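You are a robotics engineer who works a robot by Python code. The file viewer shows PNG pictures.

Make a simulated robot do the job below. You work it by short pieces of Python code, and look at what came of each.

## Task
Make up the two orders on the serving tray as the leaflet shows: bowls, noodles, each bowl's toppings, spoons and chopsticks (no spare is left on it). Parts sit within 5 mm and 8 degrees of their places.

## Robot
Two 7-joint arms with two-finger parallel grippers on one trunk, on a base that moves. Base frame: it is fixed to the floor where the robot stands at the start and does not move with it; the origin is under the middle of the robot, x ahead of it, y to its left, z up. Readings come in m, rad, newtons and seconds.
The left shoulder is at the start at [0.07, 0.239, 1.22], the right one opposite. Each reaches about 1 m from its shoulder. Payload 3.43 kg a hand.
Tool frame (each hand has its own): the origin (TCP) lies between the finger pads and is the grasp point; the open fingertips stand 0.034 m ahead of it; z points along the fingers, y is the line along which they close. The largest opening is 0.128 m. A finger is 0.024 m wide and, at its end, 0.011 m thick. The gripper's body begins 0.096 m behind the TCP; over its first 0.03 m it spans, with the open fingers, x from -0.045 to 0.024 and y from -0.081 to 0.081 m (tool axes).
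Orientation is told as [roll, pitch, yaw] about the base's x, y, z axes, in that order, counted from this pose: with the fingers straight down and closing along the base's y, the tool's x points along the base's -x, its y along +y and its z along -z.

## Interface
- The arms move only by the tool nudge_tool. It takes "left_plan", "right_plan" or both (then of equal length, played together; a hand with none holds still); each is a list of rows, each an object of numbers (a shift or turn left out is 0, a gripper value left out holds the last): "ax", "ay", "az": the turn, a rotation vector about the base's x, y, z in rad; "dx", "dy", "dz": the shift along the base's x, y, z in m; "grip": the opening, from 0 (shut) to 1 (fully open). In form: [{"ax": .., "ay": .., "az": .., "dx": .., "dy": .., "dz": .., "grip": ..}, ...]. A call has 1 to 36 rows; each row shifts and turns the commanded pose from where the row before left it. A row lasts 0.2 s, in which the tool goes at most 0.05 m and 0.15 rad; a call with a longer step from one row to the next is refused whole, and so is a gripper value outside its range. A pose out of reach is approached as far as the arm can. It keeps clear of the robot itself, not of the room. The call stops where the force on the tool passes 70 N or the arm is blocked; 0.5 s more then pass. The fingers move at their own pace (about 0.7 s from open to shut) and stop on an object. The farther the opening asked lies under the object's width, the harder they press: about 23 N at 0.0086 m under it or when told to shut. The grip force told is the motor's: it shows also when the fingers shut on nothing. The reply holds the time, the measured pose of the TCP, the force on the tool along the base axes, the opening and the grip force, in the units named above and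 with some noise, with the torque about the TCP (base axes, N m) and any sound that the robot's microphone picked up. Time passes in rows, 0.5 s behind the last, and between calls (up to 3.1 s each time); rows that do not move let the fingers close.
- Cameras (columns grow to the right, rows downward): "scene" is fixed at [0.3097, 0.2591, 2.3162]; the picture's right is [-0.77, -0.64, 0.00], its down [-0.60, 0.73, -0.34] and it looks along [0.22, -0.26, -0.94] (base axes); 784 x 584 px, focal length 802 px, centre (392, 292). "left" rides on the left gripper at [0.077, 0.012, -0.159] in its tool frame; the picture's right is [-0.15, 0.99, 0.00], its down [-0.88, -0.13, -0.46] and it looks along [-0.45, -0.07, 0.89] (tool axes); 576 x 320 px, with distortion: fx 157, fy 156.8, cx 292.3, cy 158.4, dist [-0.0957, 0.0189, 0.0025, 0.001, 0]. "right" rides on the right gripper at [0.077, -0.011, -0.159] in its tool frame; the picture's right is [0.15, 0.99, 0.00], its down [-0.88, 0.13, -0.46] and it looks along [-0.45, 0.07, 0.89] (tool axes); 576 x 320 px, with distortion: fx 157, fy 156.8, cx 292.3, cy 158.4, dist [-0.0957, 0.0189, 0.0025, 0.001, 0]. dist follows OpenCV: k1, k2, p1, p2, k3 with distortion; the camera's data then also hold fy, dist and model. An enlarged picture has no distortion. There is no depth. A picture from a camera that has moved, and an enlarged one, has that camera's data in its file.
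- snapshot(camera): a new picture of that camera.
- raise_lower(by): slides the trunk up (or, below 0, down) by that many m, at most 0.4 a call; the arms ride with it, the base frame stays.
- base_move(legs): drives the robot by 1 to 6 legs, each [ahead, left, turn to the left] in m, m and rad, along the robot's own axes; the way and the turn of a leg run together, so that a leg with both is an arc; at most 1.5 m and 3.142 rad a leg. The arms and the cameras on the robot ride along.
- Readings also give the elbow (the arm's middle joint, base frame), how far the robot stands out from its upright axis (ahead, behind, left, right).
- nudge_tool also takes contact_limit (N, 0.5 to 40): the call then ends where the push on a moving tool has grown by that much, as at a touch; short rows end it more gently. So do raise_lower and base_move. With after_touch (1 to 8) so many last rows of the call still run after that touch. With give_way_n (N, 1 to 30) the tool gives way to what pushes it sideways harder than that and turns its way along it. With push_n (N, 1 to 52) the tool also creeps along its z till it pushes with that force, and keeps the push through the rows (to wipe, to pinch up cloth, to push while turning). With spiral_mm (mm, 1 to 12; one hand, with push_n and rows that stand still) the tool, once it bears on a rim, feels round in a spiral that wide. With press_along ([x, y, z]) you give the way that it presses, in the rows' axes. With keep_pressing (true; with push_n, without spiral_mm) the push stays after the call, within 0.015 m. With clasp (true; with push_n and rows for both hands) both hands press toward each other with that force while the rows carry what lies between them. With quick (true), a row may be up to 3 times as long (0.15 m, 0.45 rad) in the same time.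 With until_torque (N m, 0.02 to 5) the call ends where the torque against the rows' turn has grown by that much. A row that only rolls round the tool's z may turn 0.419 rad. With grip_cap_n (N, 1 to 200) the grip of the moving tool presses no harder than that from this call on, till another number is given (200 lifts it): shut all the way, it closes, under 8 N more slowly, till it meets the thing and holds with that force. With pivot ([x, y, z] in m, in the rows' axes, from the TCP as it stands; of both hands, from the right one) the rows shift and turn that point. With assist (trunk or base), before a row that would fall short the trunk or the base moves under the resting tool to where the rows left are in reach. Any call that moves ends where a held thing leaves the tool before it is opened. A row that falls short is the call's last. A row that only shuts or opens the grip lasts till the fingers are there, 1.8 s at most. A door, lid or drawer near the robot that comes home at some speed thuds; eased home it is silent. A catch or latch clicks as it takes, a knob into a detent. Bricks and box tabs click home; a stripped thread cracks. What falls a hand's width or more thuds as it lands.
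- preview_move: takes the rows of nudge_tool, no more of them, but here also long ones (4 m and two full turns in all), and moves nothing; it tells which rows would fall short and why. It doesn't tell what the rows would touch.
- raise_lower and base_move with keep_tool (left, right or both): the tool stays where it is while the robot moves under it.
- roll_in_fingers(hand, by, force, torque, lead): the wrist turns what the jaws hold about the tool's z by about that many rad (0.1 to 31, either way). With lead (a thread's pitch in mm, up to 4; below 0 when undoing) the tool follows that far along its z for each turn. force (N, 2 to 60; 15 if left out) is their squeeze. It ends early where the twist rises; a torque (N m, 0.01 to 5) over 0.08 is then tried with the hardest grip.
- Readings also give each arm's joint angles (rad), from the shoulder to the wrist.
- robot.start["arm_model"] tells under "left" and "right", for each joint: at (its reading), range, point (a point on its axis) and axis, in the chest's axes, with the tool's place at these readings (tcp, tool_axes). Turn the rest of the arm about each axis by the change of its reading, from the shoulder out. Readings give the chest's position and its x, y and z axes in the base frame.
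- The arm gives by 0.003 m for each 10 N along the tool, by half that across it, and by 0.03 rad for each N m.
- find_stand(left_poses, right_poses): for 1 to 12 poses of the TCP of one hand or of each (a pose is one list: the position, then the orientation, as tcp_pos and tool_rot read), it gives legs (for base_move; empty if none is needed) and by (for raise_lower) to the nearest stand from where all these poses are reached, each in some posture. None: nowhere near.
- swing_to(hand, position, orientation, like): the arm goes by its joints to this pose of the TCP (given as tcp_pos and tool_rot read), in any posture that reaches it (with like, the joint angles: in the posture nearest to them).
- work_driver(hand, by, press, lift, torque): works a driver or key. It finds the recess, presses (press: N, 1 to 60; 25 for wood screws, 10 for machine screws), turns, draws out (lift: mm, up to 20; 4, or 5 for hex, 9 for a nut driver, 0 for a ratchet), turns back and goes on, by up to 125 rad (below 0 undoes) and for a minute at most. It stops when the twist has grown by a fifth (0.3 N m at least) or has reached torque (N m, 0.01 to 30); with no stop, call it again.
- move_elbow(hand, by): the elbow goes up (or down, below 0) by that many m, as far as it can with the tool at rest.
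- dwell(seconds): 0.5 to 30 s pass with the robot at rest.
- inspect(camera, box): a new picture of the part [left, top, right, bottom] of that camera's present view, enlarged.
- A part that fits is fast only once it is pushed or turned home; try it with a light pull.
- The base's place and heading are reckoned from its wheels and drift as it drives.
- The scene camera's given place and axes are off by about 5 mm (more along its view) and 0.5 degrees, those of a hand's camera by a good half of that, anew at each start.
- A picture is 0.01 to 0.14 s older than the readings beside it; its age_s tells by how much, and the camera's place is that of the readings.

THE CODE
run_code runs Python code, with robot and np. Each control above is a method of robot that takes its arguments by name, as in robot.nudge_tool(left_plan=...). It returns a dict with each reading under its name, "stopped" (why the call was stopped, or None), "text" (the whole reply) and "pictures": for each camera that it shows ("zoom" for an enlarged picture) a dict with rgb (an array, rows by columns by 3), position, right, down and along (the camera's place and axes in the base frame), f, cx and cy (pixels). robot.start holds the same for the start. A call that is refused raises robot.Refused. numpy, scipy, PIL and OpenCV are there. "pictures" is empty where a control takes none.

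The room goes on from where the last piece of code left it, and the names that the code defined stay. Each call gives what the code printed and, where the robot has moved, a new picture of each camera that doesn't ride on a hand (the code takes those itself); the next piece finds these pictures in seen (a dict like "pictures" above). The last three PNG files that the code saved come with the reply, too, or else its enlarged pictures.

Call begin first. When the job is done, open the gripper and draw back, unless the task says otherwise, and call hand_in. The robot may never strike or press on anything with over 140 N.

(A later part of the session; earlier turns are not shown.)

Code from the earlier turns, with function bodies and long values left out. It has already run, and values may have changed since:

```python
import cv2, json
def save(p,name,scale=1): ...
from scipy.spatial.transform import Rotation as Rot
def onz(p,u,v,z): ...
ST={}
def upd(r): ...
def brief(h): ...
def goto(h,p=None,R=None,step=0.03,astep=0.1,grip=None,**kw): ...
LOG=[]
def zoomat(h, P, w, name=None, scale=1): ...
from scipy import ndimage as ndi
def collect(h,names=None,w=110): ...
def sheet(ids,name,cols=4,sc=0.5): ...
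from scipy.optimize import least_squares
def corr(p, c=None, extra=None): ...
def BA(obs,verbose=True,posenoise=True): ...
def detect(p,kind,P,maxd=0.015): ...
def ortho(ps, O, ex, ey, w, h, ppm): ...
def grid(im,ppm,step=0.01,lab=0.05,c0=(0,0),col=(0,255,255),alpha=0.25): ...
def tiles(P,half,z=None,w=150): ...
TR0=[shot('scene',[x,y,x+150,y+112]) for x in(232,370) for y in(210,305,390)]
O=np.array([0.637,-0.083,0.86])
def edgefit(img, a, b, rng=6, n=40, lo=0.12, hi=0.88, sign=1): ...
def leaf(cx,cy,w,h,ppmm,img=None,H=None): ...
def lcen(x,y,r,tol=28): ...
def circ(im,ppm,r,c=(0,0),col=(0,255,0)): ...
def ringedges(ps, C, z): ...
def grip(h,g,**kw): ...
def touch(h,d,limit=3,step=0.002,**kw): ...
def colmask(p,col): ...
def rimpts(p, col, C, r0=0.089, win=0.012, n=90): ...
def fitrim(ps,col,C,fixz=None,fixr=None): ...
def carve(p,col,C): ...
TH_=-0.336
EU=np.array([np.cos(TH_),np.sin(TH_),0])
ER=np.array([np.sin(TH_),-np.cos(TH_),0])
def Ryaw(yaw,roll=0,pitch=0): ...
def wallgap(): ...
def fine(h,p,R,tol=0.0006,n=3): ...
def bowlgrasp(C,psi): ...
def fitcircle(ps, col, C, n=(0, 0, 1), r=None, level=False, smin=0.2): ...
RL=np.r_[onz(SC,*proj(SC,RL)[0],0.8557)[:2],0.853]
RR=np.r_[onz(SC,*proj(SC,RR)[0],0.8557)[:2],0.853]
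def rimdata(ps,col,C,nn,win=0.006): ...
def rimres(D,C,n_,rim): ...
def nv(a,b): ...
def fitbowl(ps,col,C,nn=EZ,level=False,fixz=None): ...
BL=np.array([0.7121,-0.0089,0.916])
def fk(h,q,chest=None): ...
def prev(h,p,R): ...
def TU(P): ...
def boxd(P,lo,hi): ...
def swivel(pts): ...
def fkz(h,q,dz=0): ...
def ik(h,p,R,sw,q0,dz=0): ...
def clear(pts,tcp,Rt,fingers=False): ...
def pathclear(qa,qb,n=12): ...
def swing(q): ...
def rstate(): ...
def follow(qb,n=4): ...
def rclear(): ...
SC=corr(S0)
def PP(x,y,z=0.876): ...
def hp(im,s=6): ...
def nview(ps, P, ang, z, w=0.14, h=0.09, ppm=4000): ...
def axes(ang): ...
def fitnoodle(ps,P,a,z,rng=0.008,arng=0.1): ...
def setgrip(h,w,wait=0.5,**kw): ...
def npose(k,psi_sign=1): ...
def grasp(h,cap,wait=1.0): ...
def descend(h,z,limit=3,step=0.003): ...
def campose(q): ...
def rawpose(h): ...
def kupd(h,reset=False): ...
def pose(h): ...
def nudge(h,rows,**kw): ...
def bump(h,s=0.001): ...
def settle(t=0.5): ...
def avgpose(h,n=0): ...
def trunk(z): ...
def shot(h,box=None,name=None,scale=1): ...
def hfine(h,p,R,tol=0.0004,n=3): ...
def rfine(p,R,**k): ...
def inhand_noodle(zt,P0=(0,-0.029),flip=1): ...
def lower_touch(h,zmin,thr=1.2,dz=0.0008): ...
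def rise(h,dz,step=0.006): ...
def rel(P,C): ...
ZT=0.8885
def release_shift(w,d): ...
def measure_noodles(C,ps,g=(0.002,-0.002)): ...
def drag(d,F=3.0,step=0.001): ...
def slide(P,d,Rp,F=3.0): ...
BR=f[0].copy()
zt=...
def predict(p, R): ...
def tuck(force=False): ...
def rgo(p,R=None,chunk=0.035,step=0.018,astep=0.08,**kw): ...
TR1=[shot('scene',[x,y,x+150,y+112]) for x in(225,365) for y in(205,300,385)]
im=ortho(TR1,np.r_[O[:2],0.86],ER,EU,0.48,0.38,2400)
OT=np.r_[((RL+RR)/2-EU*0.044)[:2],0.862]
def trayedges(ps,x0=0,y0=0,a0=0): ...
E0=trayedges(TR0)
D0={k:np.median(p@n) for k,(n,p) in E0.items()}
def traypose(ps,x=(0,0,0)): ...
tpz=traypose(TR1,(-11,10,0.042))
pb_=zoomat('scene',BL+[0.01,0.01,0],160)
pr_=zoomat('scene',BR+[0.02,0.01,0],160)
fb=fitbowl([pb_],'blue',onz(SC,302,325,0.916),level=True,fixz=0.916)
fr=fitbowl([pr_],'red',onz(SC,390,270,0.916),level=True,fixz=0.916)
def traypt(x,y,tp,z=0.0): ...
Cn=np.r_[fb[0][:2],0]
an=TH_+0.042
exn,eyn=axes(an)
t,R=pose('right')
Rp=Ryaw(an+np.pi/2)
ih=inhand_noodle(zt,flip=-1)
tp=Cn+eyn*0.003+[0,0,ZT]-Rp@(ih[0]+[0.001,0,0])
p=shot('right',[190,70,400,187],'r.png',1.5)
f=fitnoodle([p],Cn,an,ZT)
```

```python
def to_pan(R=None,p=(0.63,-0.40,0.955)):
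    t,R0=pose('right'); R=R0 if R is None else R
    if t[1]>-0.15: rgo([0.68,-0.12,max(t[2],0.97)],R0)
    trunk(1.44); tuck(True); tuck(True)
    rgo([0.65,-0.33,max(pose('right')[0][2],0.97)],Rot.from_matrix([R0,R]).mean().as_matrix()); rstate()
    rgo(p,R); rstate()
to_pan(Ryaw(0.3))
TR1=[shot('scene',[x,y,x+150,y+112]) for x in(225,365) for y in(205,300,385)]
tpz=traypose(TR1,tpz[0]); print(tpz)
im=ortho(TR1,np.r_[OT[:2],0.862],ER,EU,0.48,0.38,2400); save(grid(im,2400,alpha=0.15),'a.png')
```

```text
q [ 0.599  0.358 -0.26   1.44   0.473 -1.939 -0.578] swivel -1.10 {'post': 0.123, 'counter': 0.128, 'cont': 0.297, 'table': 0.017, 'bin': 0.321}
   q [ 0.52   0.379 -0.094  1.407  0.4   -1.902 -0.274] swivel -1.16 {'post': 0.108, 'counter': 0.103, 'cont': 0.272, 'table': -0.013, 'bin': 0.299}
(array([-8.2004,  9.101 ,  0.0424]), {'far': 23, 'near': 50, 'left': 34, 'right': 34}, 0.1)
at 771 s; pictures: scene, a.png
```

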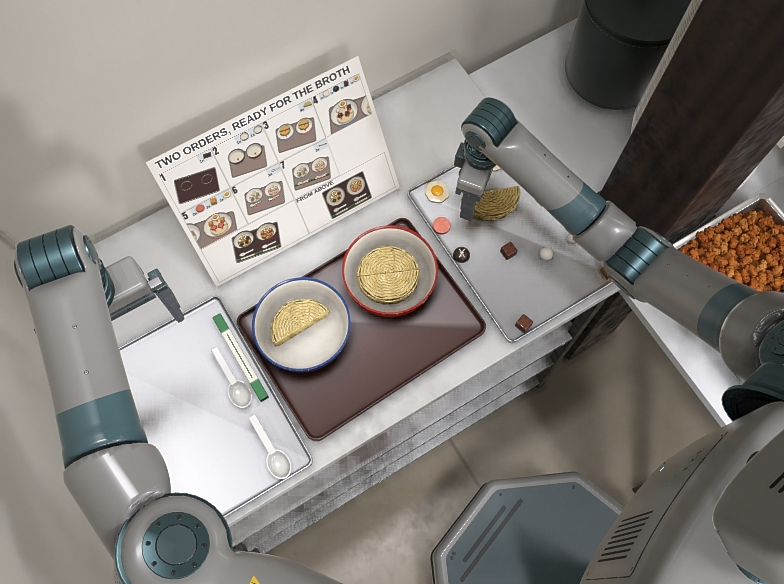

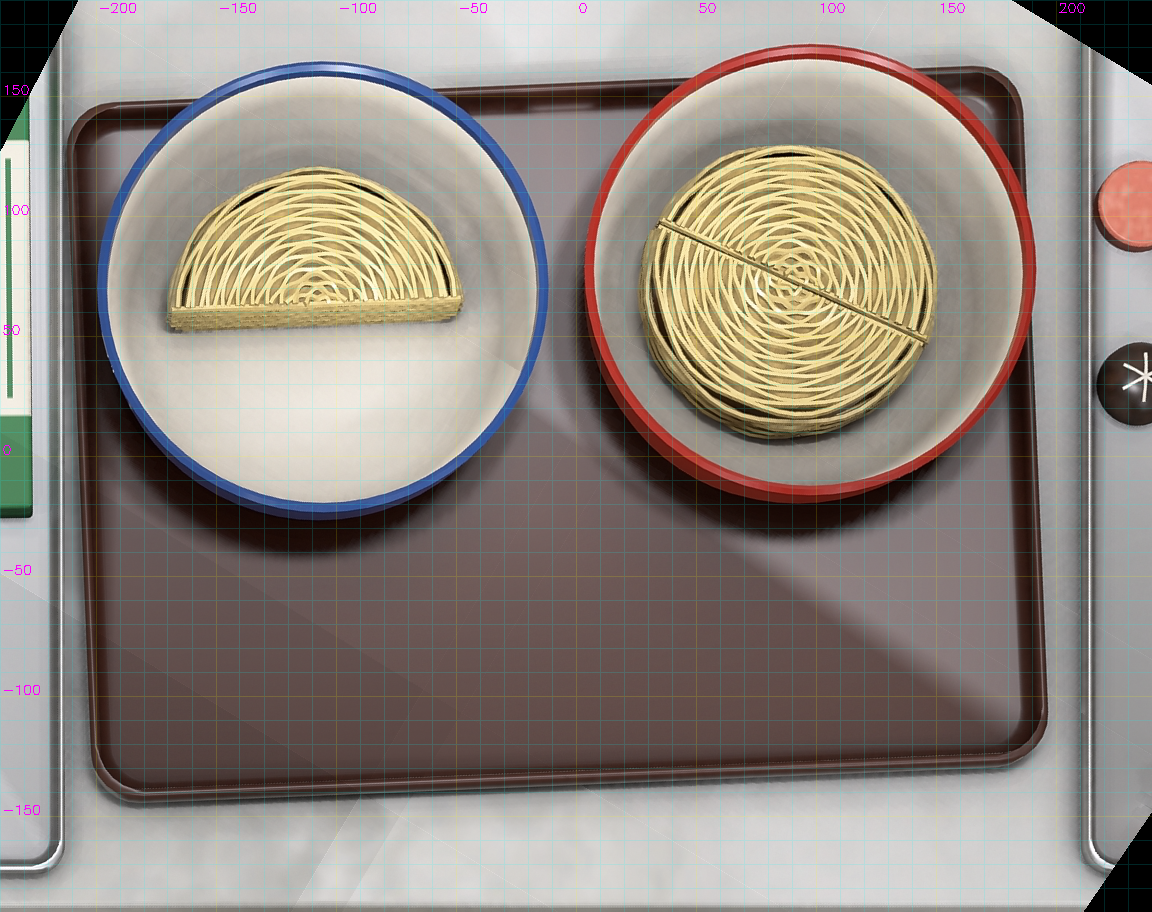

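```python
kupd('left',True)
def lgo(p,R=None,chunk=0.06,step=0.02,**kw):
    t,R0=pose('left'); R=R0 if R is None else R; p=np.array(p,float); rv=Rot.from_matrix(R@R0.T).as_rotvec()
    n=int(max(1,np.ceil(np.linalg.norm(p-t)/chunk),np.ceil(np.linalg.norm(rv)/0.6)))
    for i in range(1,n+1):
        if wallgap()<0.05 and (p-t)@np.array([-0.5,1,0])>0: upd(robot.move_elbow(hand='left',by=0.04*np.sign(ST['left_elbow'][2]-ST['chest position'][2]+0.2))); bump('left')
        r=goto('left',t+(p-t)*i/n,Rot.from_rotvec(rv*i/n).as_matrix()@R0,step=step,**kw)
        if r['stopped']: raise RuntimeError('stopped')
        if wallgap()<0.015: raise RuntimeError('near wall')
    return r
Pg=traypt(0,-63,tpz[0],0.887); Rg=Ryaw(TH_+tpz[0][2]); print(Pg)
lgo([0.70,0.05,1.15],Rg); setgrip('left',0.10); lgo([Pg[0],Pg[1],1.0],Rg); brief('left'); print(wallgap())
lgo(Pg+[0,0,0.02],Rg,step=0.012); goto('left',Pg+[0,0,0.003],Rg,step=0.003,contact_limit=3); hfine('left',Pg+[0,0,0.002],Rg,n=2)
lower_touch('left',0.883,2.0,0.0007); brief('left')
TRq=[shot('scene',[x,y,x+150,y+112]) for x in(225,365) for y in(205,300,385)]; print(traypose(TRq,tpz[0]))
p=shot('left',None,'l.png',1.5)
```

```text
[ 0.5893 -0.0653  0.887 ]
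left t 781.5 pos [ 0.5899 -0.0652  1.0014] rot [ 0.    -0.002 -0.29 ] F [0.2, -0.7, -0.4] T [0.05, -0.02, 0.0] open 0.0993 gf 0.1 
   elbow [0.4954, 0.2191, 1.4059] q [1.52, 0.016, -2.093, 1.398, 1.606, -1.044, 1.098] stop None
0.19
  err mm [ 0.3 -0.2  0.1] rad [0.    0.002 0.003]
   z 0.8884 F 0.8   z 0.8876 F 0.9   z 0.8870 F 0.7   z 0.8866 F 2.7
left t 795.7 pos [ 0.5896 -0.0654  0.8883] rot [ 0.001 -0.004 -0.3  ] F [0.7, -0.8, 2.3] T [-0.02, 0.07, -0.04] open 0.0993 gf 0.1 
   elbow [0.4795, 0.1924, 1.323] q [1.33, -0.045, -2.162, 1.182, 1.538, -0.944, 1.014] stop None
(array([-8.0891,  9.4587,  0.0405]), {'far': 23, 'near': 26, 'left': 15, 'right': 34}, 0.13)
at 796 s; pictures: scene, l.png
```

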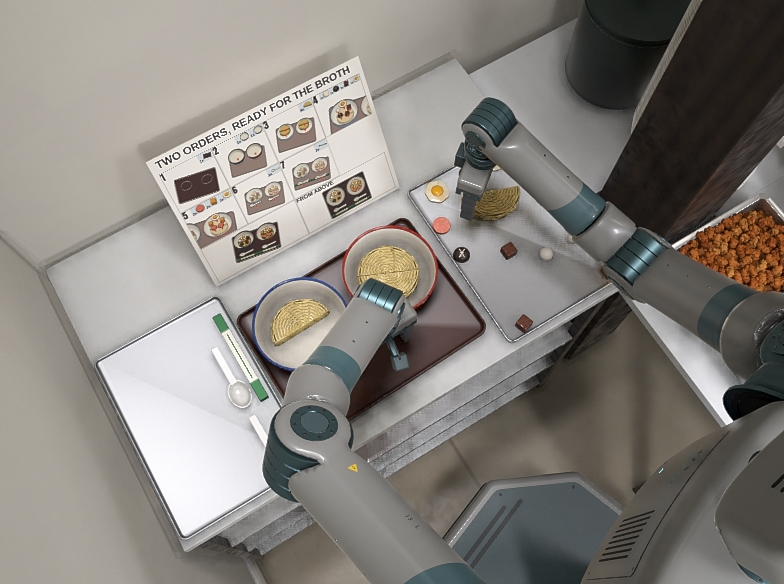

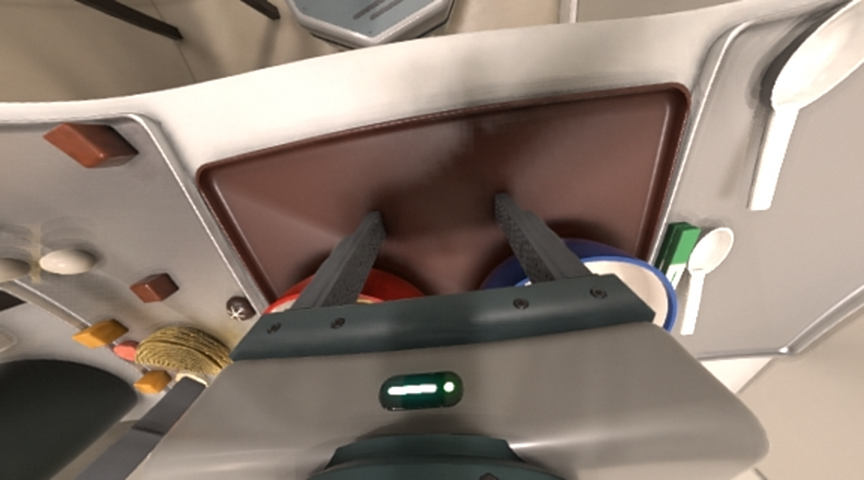

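```python
def traynow(x):
    TRq=[shot('scene',[x_,y,x_+150,y+112]) for x_ in(225,365) for y in(205,300,385)]; return traypose(TRq,x)
def traystep(cur,frac,F):
    d=(traypt(0,-63,(0,0,0))-traypt(0,-63,cur))*frac; da=-cur[2]*frac; n=int(max(4,np.linalg.norm(d)/0.001))
    r=nudge('left',[dict(dx=0.0)]*4+[dict(dx=float(d[0]/n),dy=float(d[1]/n),az=float(da/n))]*n+[dict(dx=0.0)]*3,push_n=F,keep_pressing=True); kupd('left',True)
    print(ST['left_ft_force'],ST['left_ft_torque'],pose('left')[0]); 
    res=[traynow(np.array(cur)*f) for f in (1-frac,1-frac/2)]; print(res); return min(res,key=lambda r:r[2]/max(1,sum(r[1].values())))[0]
cur=traystep(tpz[0],0.5,14)
```

```text
[3.5, 3.4, 18.9] [0.22, -0.04, 0.25] [ 0.5878 -0.0655  0.8876]
[(array([-8.031 ,  9.3058,  0.0406]), {'far': 23, 'near': 27, 'left': 15, 'right': 34}, 0.12), (array([-8.0243,  9.3525,  0.0405]), {'far': 23, 'near': 26, 'left': 15, 'right': 34}, 0.13)]
at 798 s; pictures: scene, 1448_zoom.png, 1449_zoom.png, 1450_zoom.png
```

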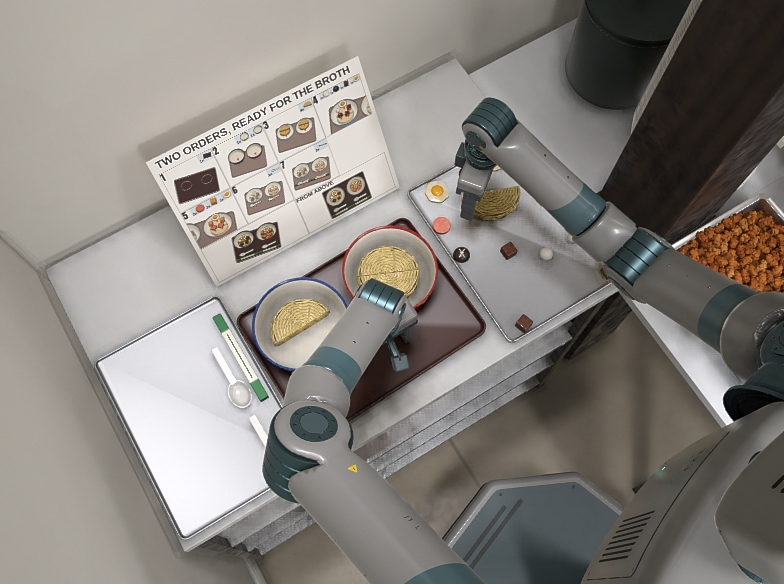

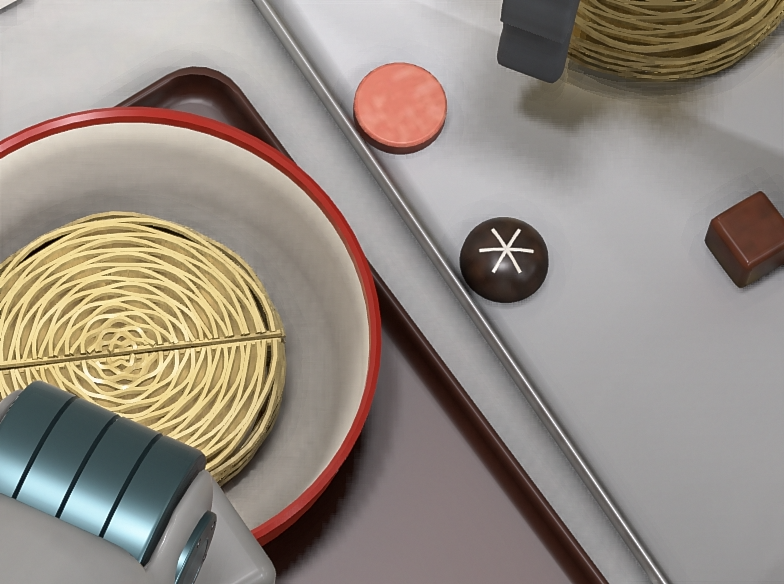

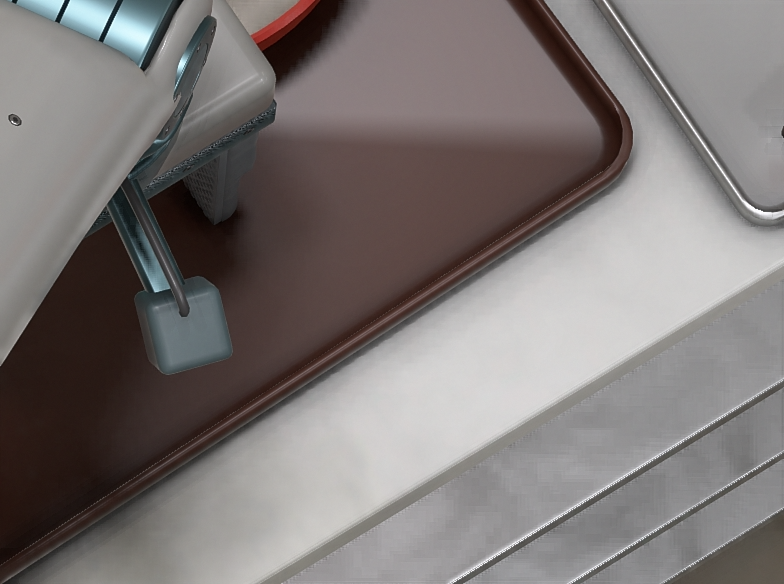

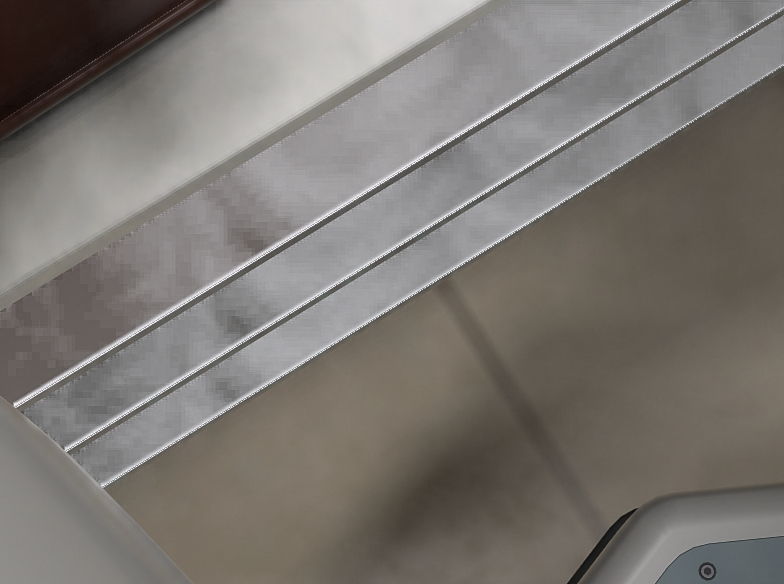

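```python
cur=traystep(cur,0.6,14); save(LOG[-3],'a.png',0.5)
```

```text
[5.2, -0.7, 13.7] [0.06, -0.03, -0.01] [ 0.5809 -0.0678  0.8886]
[(array([-4.7998,  4.9723,  0.025 ]), {'far': 23, 'near': 27, 'left': 15, 'right': 34}, 0.15), (array([-4.8041,  5.0468,  0.0251]), {'far': 23, 'near': 26, 'left': 15, 'right': 34}, 0.13)]
at 801 s; pictures: scene, a.png
```

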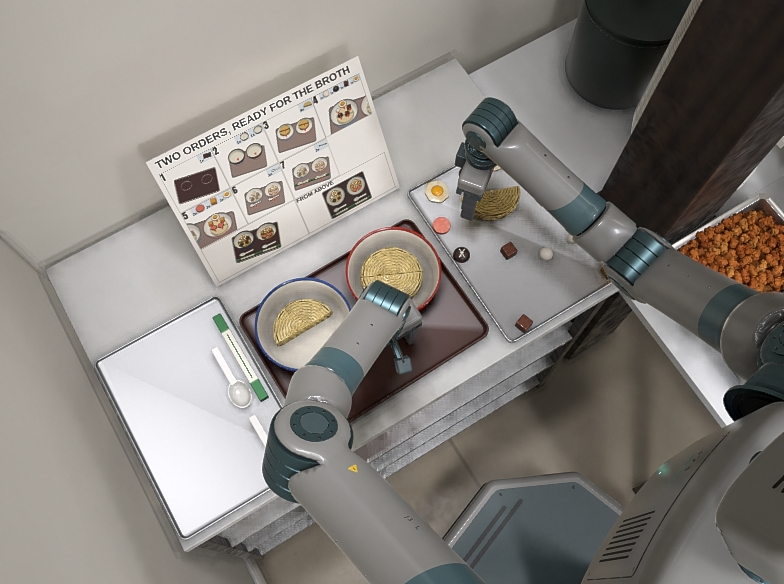

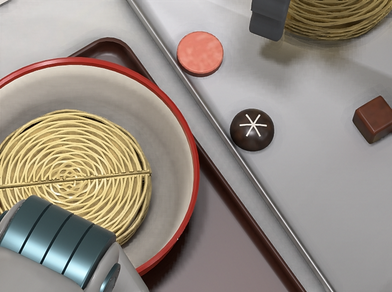

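```python
for i in range(4):
    if np.hypot(*cur[:2])<0.8 and abs(cur[2])<0.004: break
    cur=traystep(cur,0.9,14)
rise('left',0.008,0.002); rise('left',0.05,0.012); kupd('left',True); brief('left')
print(traynow(cur)); save(LOG[-3],'a.png',0.5)
```

```text
[6.6, -0.2, 15.0] [-0.18, -0.02, 0.22] [ 0.5775 -0.0689  0.8874]
[(array([-3.9547,  2.4586,  0.0238]), {'far': 23, 'near': 28, 'left': 14, 'right': 34}, 0.12), (array([-3.9613,  2.4862,  0.0239]), {'far': 23, 'near': 28, 'left': 14, 'right': 34}, 0.14)]
[6.2, -0.1, 14.8] [-0.19, 0.03, 0.1] [ 0.5735 -0.0698  0.8883]
[(array([-3.702 ,  1.6129,  0.0237]), {'far': 23, 'near': 28, 'left': 14, 'right': 34}, 0.14), (array([-3.7034,  1.6258,  0.0238]), {'far': 23, 'near': 28, 'left': 14, 'right': 34}, 0.12)]
[5.1, -1.1, 9.8] [-0.1, 0.09, 0.1] [ 0.5701 -0.0717  0.888 ]
[(array([-3.6261,  1.3106,  0.0234]), {'far': 23, 'near': 27, 'left': 15, 'right': 34}, 0.15), (array([-3.6315,  1.3076,  0.0235]), {'far': 23, 'near': 27, 'left': 15, 'right': 34}, 0.13)]
[5.7, 1.0, 12.2] [-0.09, 0.05, 0.17] [ 0.5688 -0.0716  0.889 ]
[(array([-3.5746,  1.2555,  0.0235]), {'far': 23, 'near': 27, 'left': 14, 'right': 34}, 0.14), (array([-3.5784,  1.2517,  0.0235]), {'far': 23, 'near': 27, 'left': 14, 'right': 34}, 0.14)]
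left t 813.9 pos [ 0.5671 -0.0711  0.9408] rot [ 0.    -0.008 -0.428] F [-0.6, -0.6, -0.3] T [-0.02, -0.03, 0.01] open 0.0997 gf 0.0 
   elbow [0.4896, 0.2075, 1.3607] q [1.426, -0.01, -2.131, 1.377, 1.508, -0.991, 1.025] stop None
(array([-3.5839,  1.3173,  0.0239]), {'far': 23, 'near': 22, 'left': 5, 'right': 34}, 0.09)
at 814 s; pictures: scene, a.png
```

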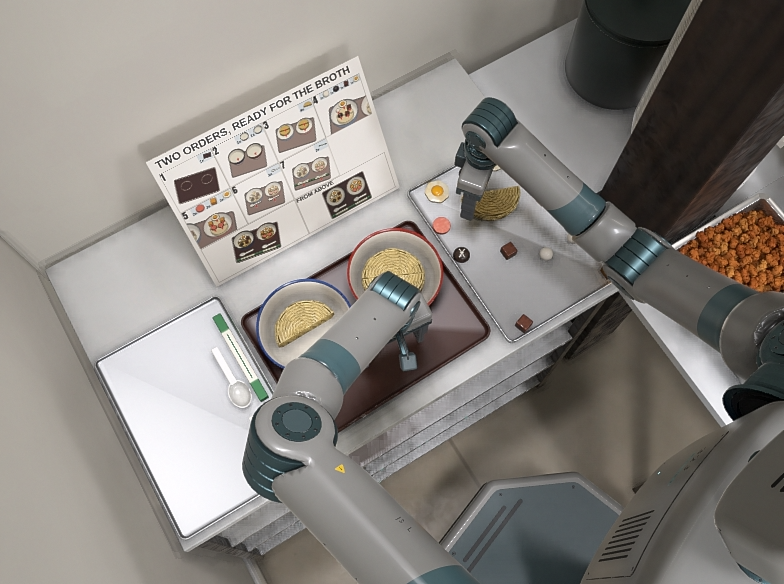

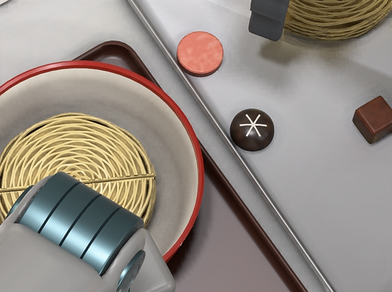

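```python
cur=np.array([-3.58,1.3,0.0238])
lgo([0.58,-0.03,1.0],Ryaw(-0.8)); setgrip('left',0.03)
v1=zoomat('left',BR,220); pr_=zoomat('scene',BR,160,'a.png')
fr=fitbowl([pr_],'red',traypt(98,44,cur,0.916),level=True,fixz=0.916); print(fr,rel(fr[0],traypt(98,44,cur))); print(fitbowl([pr_,v1],'red',fr[0]))
an=[]
for a_ in(TH_-0.44,TH_-0.44+np.pi):
    f=fitnoodle([pr_],fr[0]+EU*0.004,a_,ZT); print(rel(f[0],fr[0]),f[1]-TH_,f[2]); an.append((f[1]-TH_+np.pi/2)%np.pi-np.pi/2)
rotn=-np.mean(an); print(rotn)
G,RG=bowlgrasp(fr[0],-2.5); G2,RG2=bowlgrasp(traypt(98,44,cur),-2.5+rotn); print(G,G2)
prev('left',G+[0,0,0.06],RG); prev('left',G2,RG2)
```

```text
(array([ 0.6543, -0.1905,  0.916 ]), array([0., 0., 1.]), array([144]), np.float64(0.196)) [-2.1  1.2]
(array([ 0.6537, -0.1898,  0.9182]), array([ 0.0009, -0.0039,  1.    ]), array([145,  24]), np.float64(0.287))
[-0.6  5.8] -0.445 0.84
[-1.   4.1] 2.706592653589793 0.59
0.4400000000000003
[ 0.6002 -0.118   0.9277] [ 0.5727 -0.1496  0.9277]
every row is in reach
every row is in reach
at 817 s; pictures: scene, a.png
```

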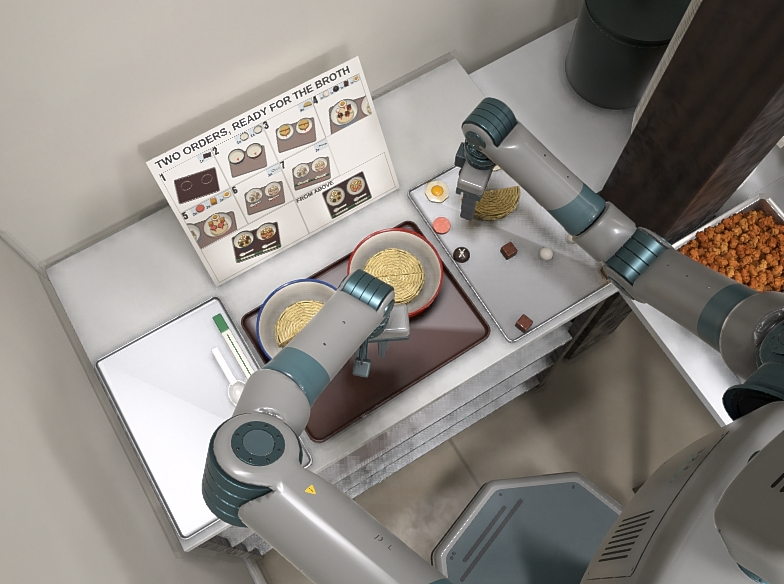

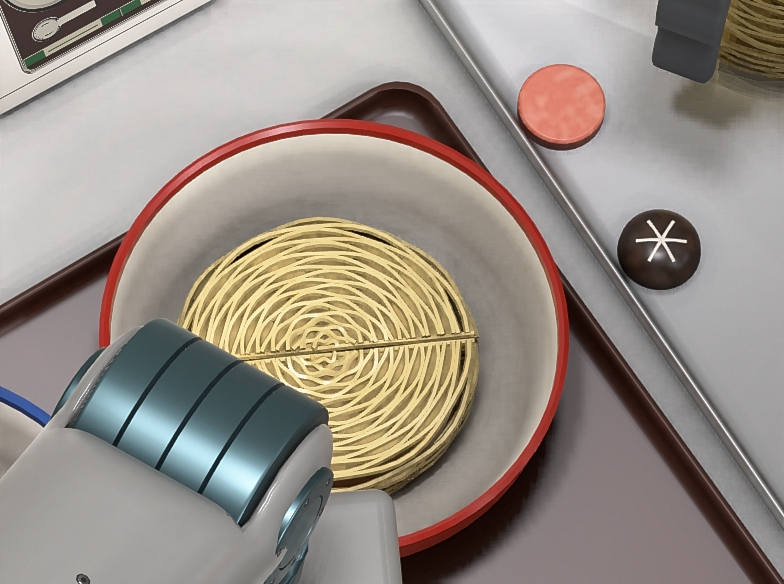

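```python
setgrip('left',0.022); G=G+[0,0,0.002]
lgo(G+[0,0,0.065],RG); print(wallgap()); hfine('left',G-RG[:,2]*0.032,RG,n=2)
r=goto('left',G,RG,step=0.004,contact_limit=3); hfine('left',G,RG,n=2)
p0=shot('left',[240,50,440,190],'l.png',1.5); f=fitbowl([p0],'red',fr[0]); print(f,p0['R'].T@(f[0]-p0['tcp']))
if not r['stopped']:
    nudge('left',[dict(grip=g) for g in (0.14,0.11,0.08,0.05,0.02,0.0)]+[dict(grip=0.0)]*2); settle(1); brief('left')
    p1=shot('left',[240,50,440,190]); f=fitbowl([p1],'red',fr[0]); inh=p1['R'].T@(f[0]-p1['tcp']); print(f,inh)
```

```text
0.214
  err mm [-0.2  0.2 -0. ] rad [ 0.001 -0.001  0.002]
  err mm [0.3 0.5 0.1] rad [ 0.001  0.003 -0.003]
(array([ 0.653 , -0.1916,  0.916 ]), array([ 0.0032, -0.0003,  1.    ]), array([148]), np.float64(0.279)) [-0.0014  0.0875  0.0262]
left t 836.4 pos [ 0.5999 -0.1188  0.93  ] rot [ 0.14   0.005 -2.495] F [1.9, -0.1, 2.2] T [0.04, 0.01, 0.04] open 0.0041 gf 3.1 
   elbow [0.4848, 0.1782, 1.3479] q [1.389, -0.075, -2.129, 1.239, 1.477, -0.874, -1.073] stop None
(array([ 0.649 , -0.1916,  0.9174]), array([-0.0075, -0.0047,  1.    ]), array([140]), np.float64(0.255)) [-0.0048  0.0853  0.0245]
at 836 s; pictures: scene, l.png
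```

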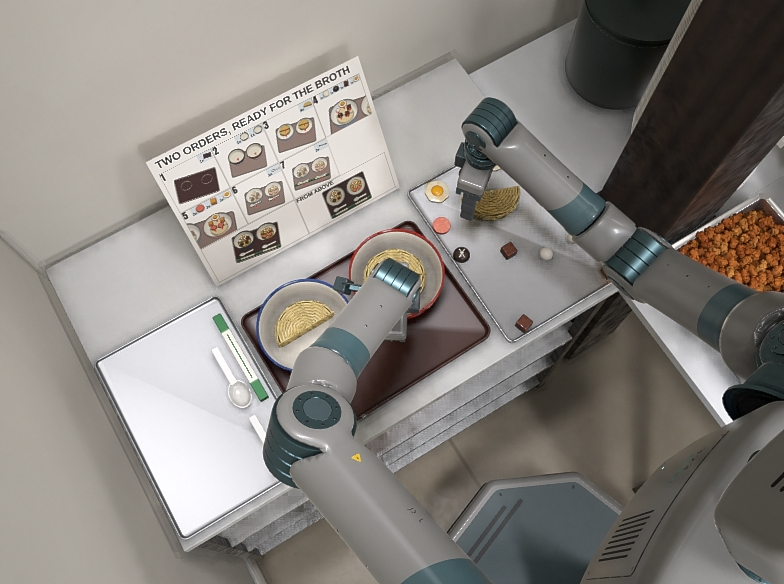

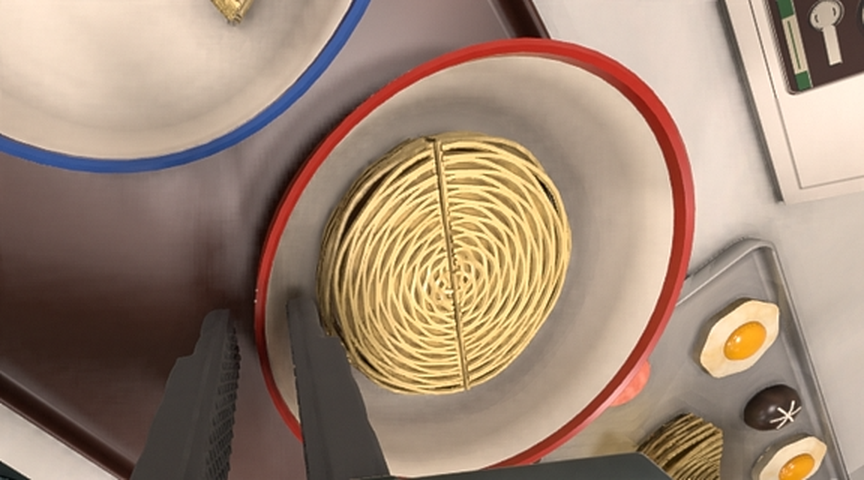

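```python
nudge('left',[dict(grip=0.0)],grip_cap_n=200); settle(1); brief('left')
tq=traynow(cur); print(tq); cur=tq[0]
p1=shot('left',[240,50,440,190],'l.png',1.5); pr_=zoomat('scene',BR,160,'a.png'); f=fitbowl([p1,pr_],'red',fr[0]); inh=p1['R'].T@(f[0]-p1['tcp']); print(f,inh,rel(f[0],traypt(98,44,cur)))
for a_ in(TH_-0.44,TH_-0.44+np.pi):
    g=fitnoodle([p1],f[0]+EU*0.004,a_,ZT); print(rel(g[0],f[0]),g[1]-TH_,g[2])
```

```text
left t 837.7 pos [ 0.5999 -0.1188  0.93  ] rot [ 0.14   0.005 -2.495] F [0.8, 0.0, 0.1] T [0.06, 0.02, 0.02] open 0.0041 gf 3.3 
   elbow [0.4848, 0.1782, 1.3479] q [1.389, -0.075, -2.129, 1.239, 1.477, -0.874, -1.073] stop None
(array([-3.5455,  1.0536,  0.0232]), {'far': 23, 'near': 26, 'left': 22, 'right': 34}, 0.14)
(array([ 0.651 , -0.1916,  0.9169]), array([0.0139, 0.0006, 0.9999]), array([159, 135]), np.float64(0.395)) [-0.0031  0.0864  0.0252] [-0.1 -1.3]
[0.8 5.5] -0.48000000000000004 0.78
[0.3 3.8] 2.661592653589793 0.86
at 838 s; pictures: scene, l.png, a.png
```

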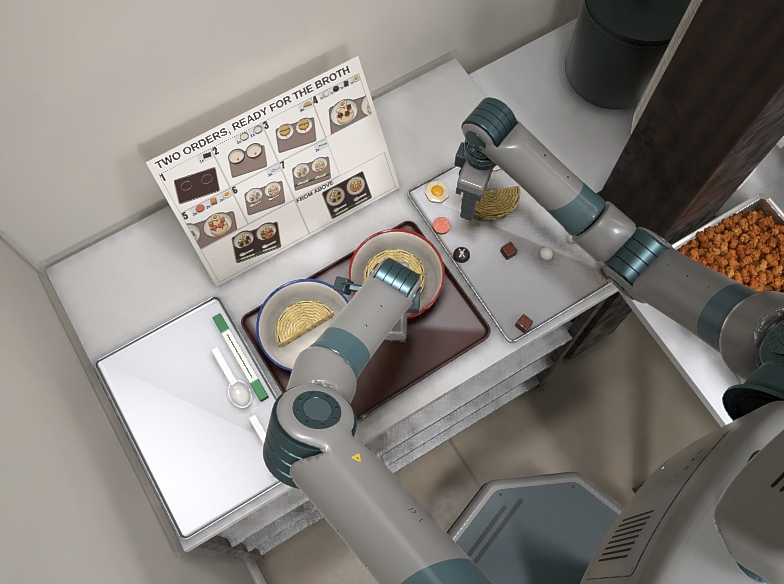

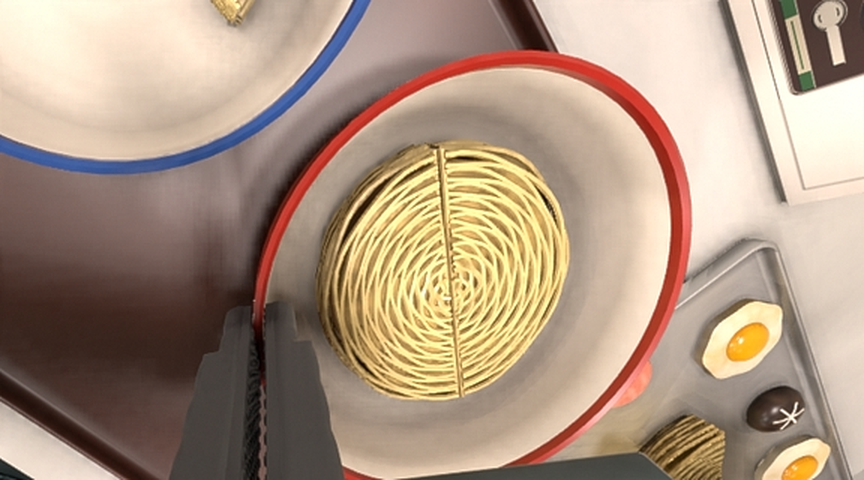

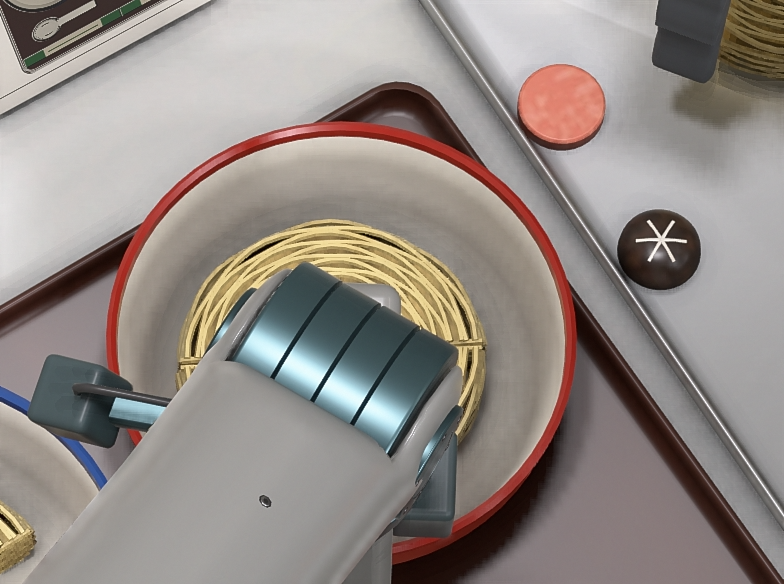

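```python
def arc(h,C0,C1,ang,n):
    t,R=pose(h); C0=np.r_[C0[:2],t[2]]; C1=np.r_[C1[:2],t[2]]; rows=[]; pp=t
    for i in range(1,n+1):
        pn=C0+(C1-C0)*i/n+Rot.from_euler('z',ang*i/n).apply(t-C0); d=pn-pp; pp=pn
        rows.append(dict(dx=float(d[0]),dy=float(d[1]),az=float(ang/n)))
    return nudge(h,rows)
def redstate(a0):
    p1=shot('left',[240,50,440,190],'l.png',1.5); pr_=zoomat('scene',BR,160); f=fitbowl([p1,pr_],'red',traypt(98,44,cur,0.916)); print(f,p1['R'].T@(f[0]-p1['tcp']),rel(f[0],traypt(98,44,cur))); an=[]
    for a_ in(TH_+a0,TH_+a0+np.pi):
        g=fitnoodle([p1],f[0]+EU*0.004,a_,ZT); print(rel(g[0],f[0]),g[1]-TH_,g[2]); an.append(g[1]-a_+a0)
    return f[0],np.mean(an)
arc('left',f[0],traypt(98,44,cur),0.25,16); settle(1); brief('left')
Cq,aq=redstate(-0.23)
```

```text
left t 842.4 pos [ 0.5842 -0.1333  0.9304] rot [ 0.144  0.005 -2.247] F [0.1, 0.8, -0.2] T [0.05, 0.03, 0.02] open 0.004 gf 3.2 
   elbow [0.4817, 0.1662, 1.3461] q [1.386, -0.11, -2.131, 1.269, 1.408, -0.906, -0.73] stop None
(array([ 0.6521, -0.1935,  0.9146]), array([0.0108, 0.0064, 0.9999]), array([147, 134]), np.float64(0.294)) [-0.0042  0.0874  0.0273] [1.4 0.4]
[-2.1  3.8] -0.24500000000000005 0.77
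[-2.   2.8] 2.9015926535897933 0.85
at 842 s; pictures: scene, l.png
```

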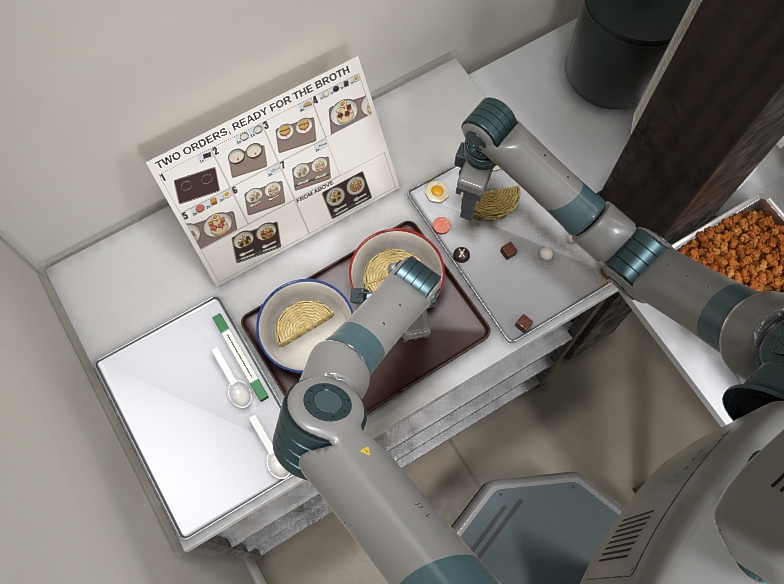

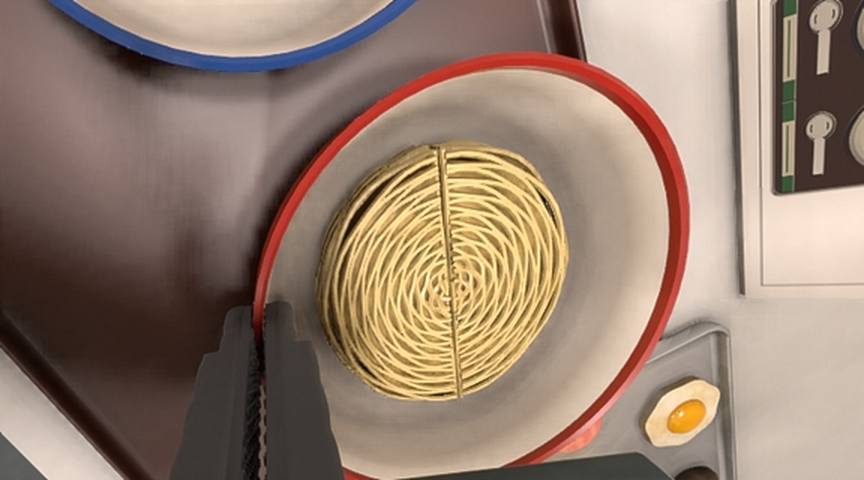

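```python
tq=traynow(cur); print(tq); cur=tq[0]
arc('left',Cq,traypt(98,44,cur)+ER*0.0005,cur[2]-aq,16); settle(1); brief('left')
Cq,aq=redstate(0.02)
nudge('left',[dict(grip=g) for g in (0.04,0.07,0.1,0.14,0.17)]); settle(); 
t,R=pose('left'); goto('left',t-R[:,2]*0.05,R,step=0.008)
lgo([0.60,-0.06,1.02],Ryaw(-1.2)); lgo([0.72,0.08,1.12],Ryaw(TH_)); lgo([0.79,0.225,1.28],Ryaw(TH_)); print(wallgap())
def survey(x,show='a.png'):
    TRq=[shot('scene',[x_,y,x_+150,y+112]) for x_ in(225,365) for y in(205,300,385)]; tq=traypose(TRq,x); print('tray',tq); c=tq[0]; out={'tray':c}
    for col,X in(('blue',-98),('red',98)):
        C=traypt(X,44,c,0.916); p=zoomat('scene',C,150); f=fitbowl([p],col,C,level=True,fixz=0.916); print(col,'bowl vs ring',rel(f[0],C),f[2:]); out[col]=f[0]; out[col+'pic']=p
        for nm,a_,s in(('far',TH_+c[2],0.003),('near',TH_+c[2]+np.pi,-0.001)):
            g=fitnoodle([p],C+EU*s,a_,ZT); out[col+nm]=g; print('   ',nm,'vs ring',rel(g[0],C),round(g[1]-a_,3),g[2])
    if show: save(grid(ortho(TRq,np.r_[OT[:2],0.862],ER,EU,0.48,0.38,2400),2400,alpha=0.12),show)
    return out
SV=survey(cur); cur=SV['tray']
```

```text
(array([-3.5618,  1.4511,  0.0242]), {'far': 23, 'near': 15, 'left': 14, 'right': 34}, 0.06)
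left t 847.2 pos [ 0.5715 -0.1538  0.9286] rot [ 0.137  0.008 -1.985] F [-0.8, 0.0, 0.5] T [0.06, 0.06, 0.03] open 0.0041 gf 2.4 
   elbow [0.4774, 0.1424, 1.3412] q [1.365, -0.159, -2.108, 1.25, 1.365, -0.974, -0.424] stop None
(array([ 0.6514, -0.1935,  0.9144]), array([0.0003, 0.0084, 1.    ]), array([154, 124]), np.float64(0.203)) [-0.0048  0.087   0.027 ] [ 1.7 -0.7]
[-3.7  3.9] 0.020000000000000018 0.77
[-3.   2.6] 3.161592653589793 0.85
0.061
tray (array([-3.659,  0.573,  0.025]), {'far': 23, 'near': 50, 'left': 34, 'right': 34}, 0.1)
blue bowl vs ring [-1.6  3.1] (array([211]), np.float64(0.201))
    far vs ring [-2.4  5.6] 0.0 0.89
    near vs ring [-7.1 12.6] -0.08 0.12
red bowl vs ring [ 1.5 -0.4] (array([184]), np.float64(0.195))
    far vs ring [-1.7  4.7] -0.01 0.87
    near vs ring [-1.4  3.3] -0.005 0.89
at 863 s; pictures: scene, l.png, a.png
```

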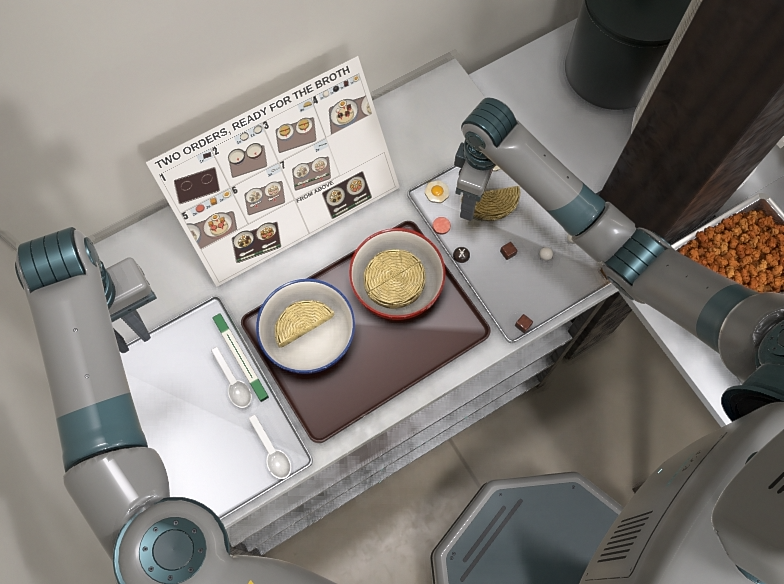

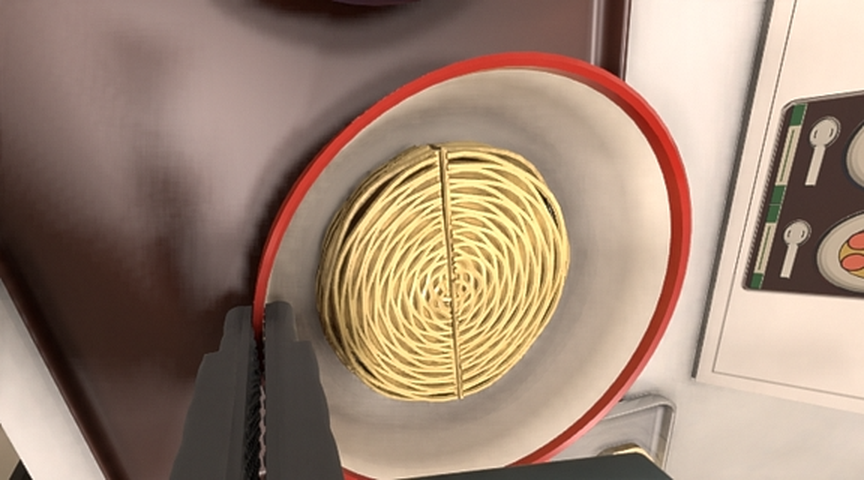

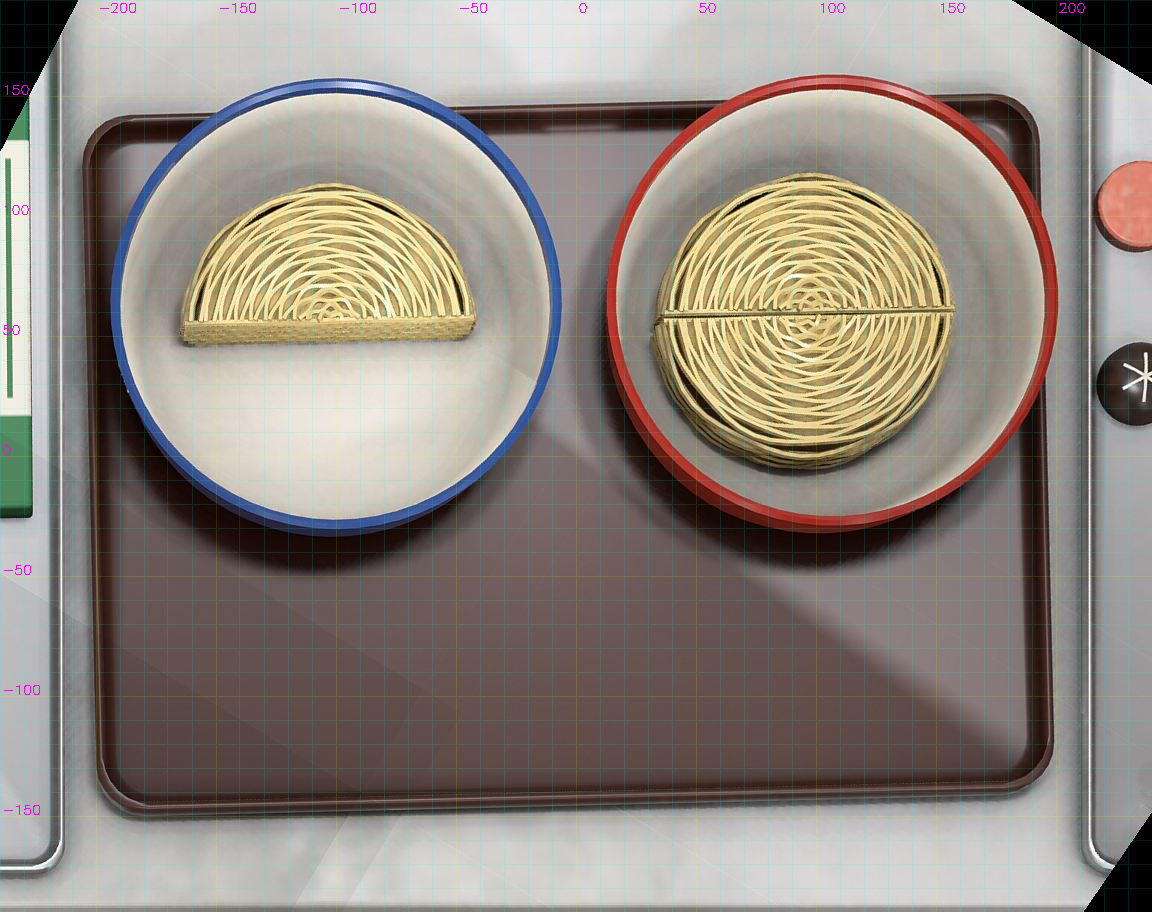

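```python
Rp=Ryaw(TH_+cur[2]-np.pi/2); Pg=traypt(0,142,cur,0.8565+0.034); print(Pg)
rgo([0.65,-0.36,0.985],Ryaw(-0.8)); rgo([0.69,-0.2,0.985],Rp); setgrip('right',0.02); trunk(1.36); rstate()
v1=zoomat('right',BL,220); v2=zoomat('right',BR,220)
print('blue',fitbowl([v1,SV['bluepic']],'blue',SV['blue'])); print('red',fitbowl([v2,SV['redpic']],'red',SV['red']))
rgo([Pg[0],Pg[1],0.98],Rp); rgo(Pg+[0,0,0.02],Rp); rfine(Pg+[0,0,0.015],Rp); rstate()
p=shot('right',[190,70,400,187],'r.png',1.5)
r=descend('right',Pg[2],2.5,0.002); brief('right')
p=shot('right',[190,70,400,187],'r2.png',1.5)
```

```text
[ 0.7752 -0.1284  0.8905]
   q [ 0.742 -0.265  0.286  1.375 -0.433 -2.026  1.639] swivel -1.97 {'post': 0.341, 'counter': 0.309, 'cont': 0.479, 'table': 0.018, 'bin': 0.532}
blue (array([ 0.7164, -0.0057,  0.912 ]), array([-0.0064, -0.0001,  1.    ]), array([ 64, 211]), np.float64(0.287))
red (array([ 0.6513, -0.1933,  0.9152]), array([0.0088, 0.0185, 0.9998]), array([ 66, 181]), np.float64(0.306))
  err mm [-0.1  0.1  0.1] rad [ 0.    -0.001  0.001]
   q [ 0.969 -0.248  0.333  0.641 -0.414 -1.566  1.892] swivel -2.01 {'post': 0.333, 'counter': 0.353, 'cont': 0.48, 'table': -0.015, 'bin': 0.531}
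right t 888.5 pos [ 0.7753 -0.1269  0.8907] rot [-0.002 -0.002 -1.884] F [0.3, 0.0, 1.1] T [0.02, 0.02, 0.01] open 0.0203 gf 0.0 
   elbow [0.4373, -0.1478, 1.1812] q [0.983, -0.236, 0.335, 0.565, -0.41, -1.51, 1.909] stop None
at 889 s; pictures: scene, r.png, r2.png
```

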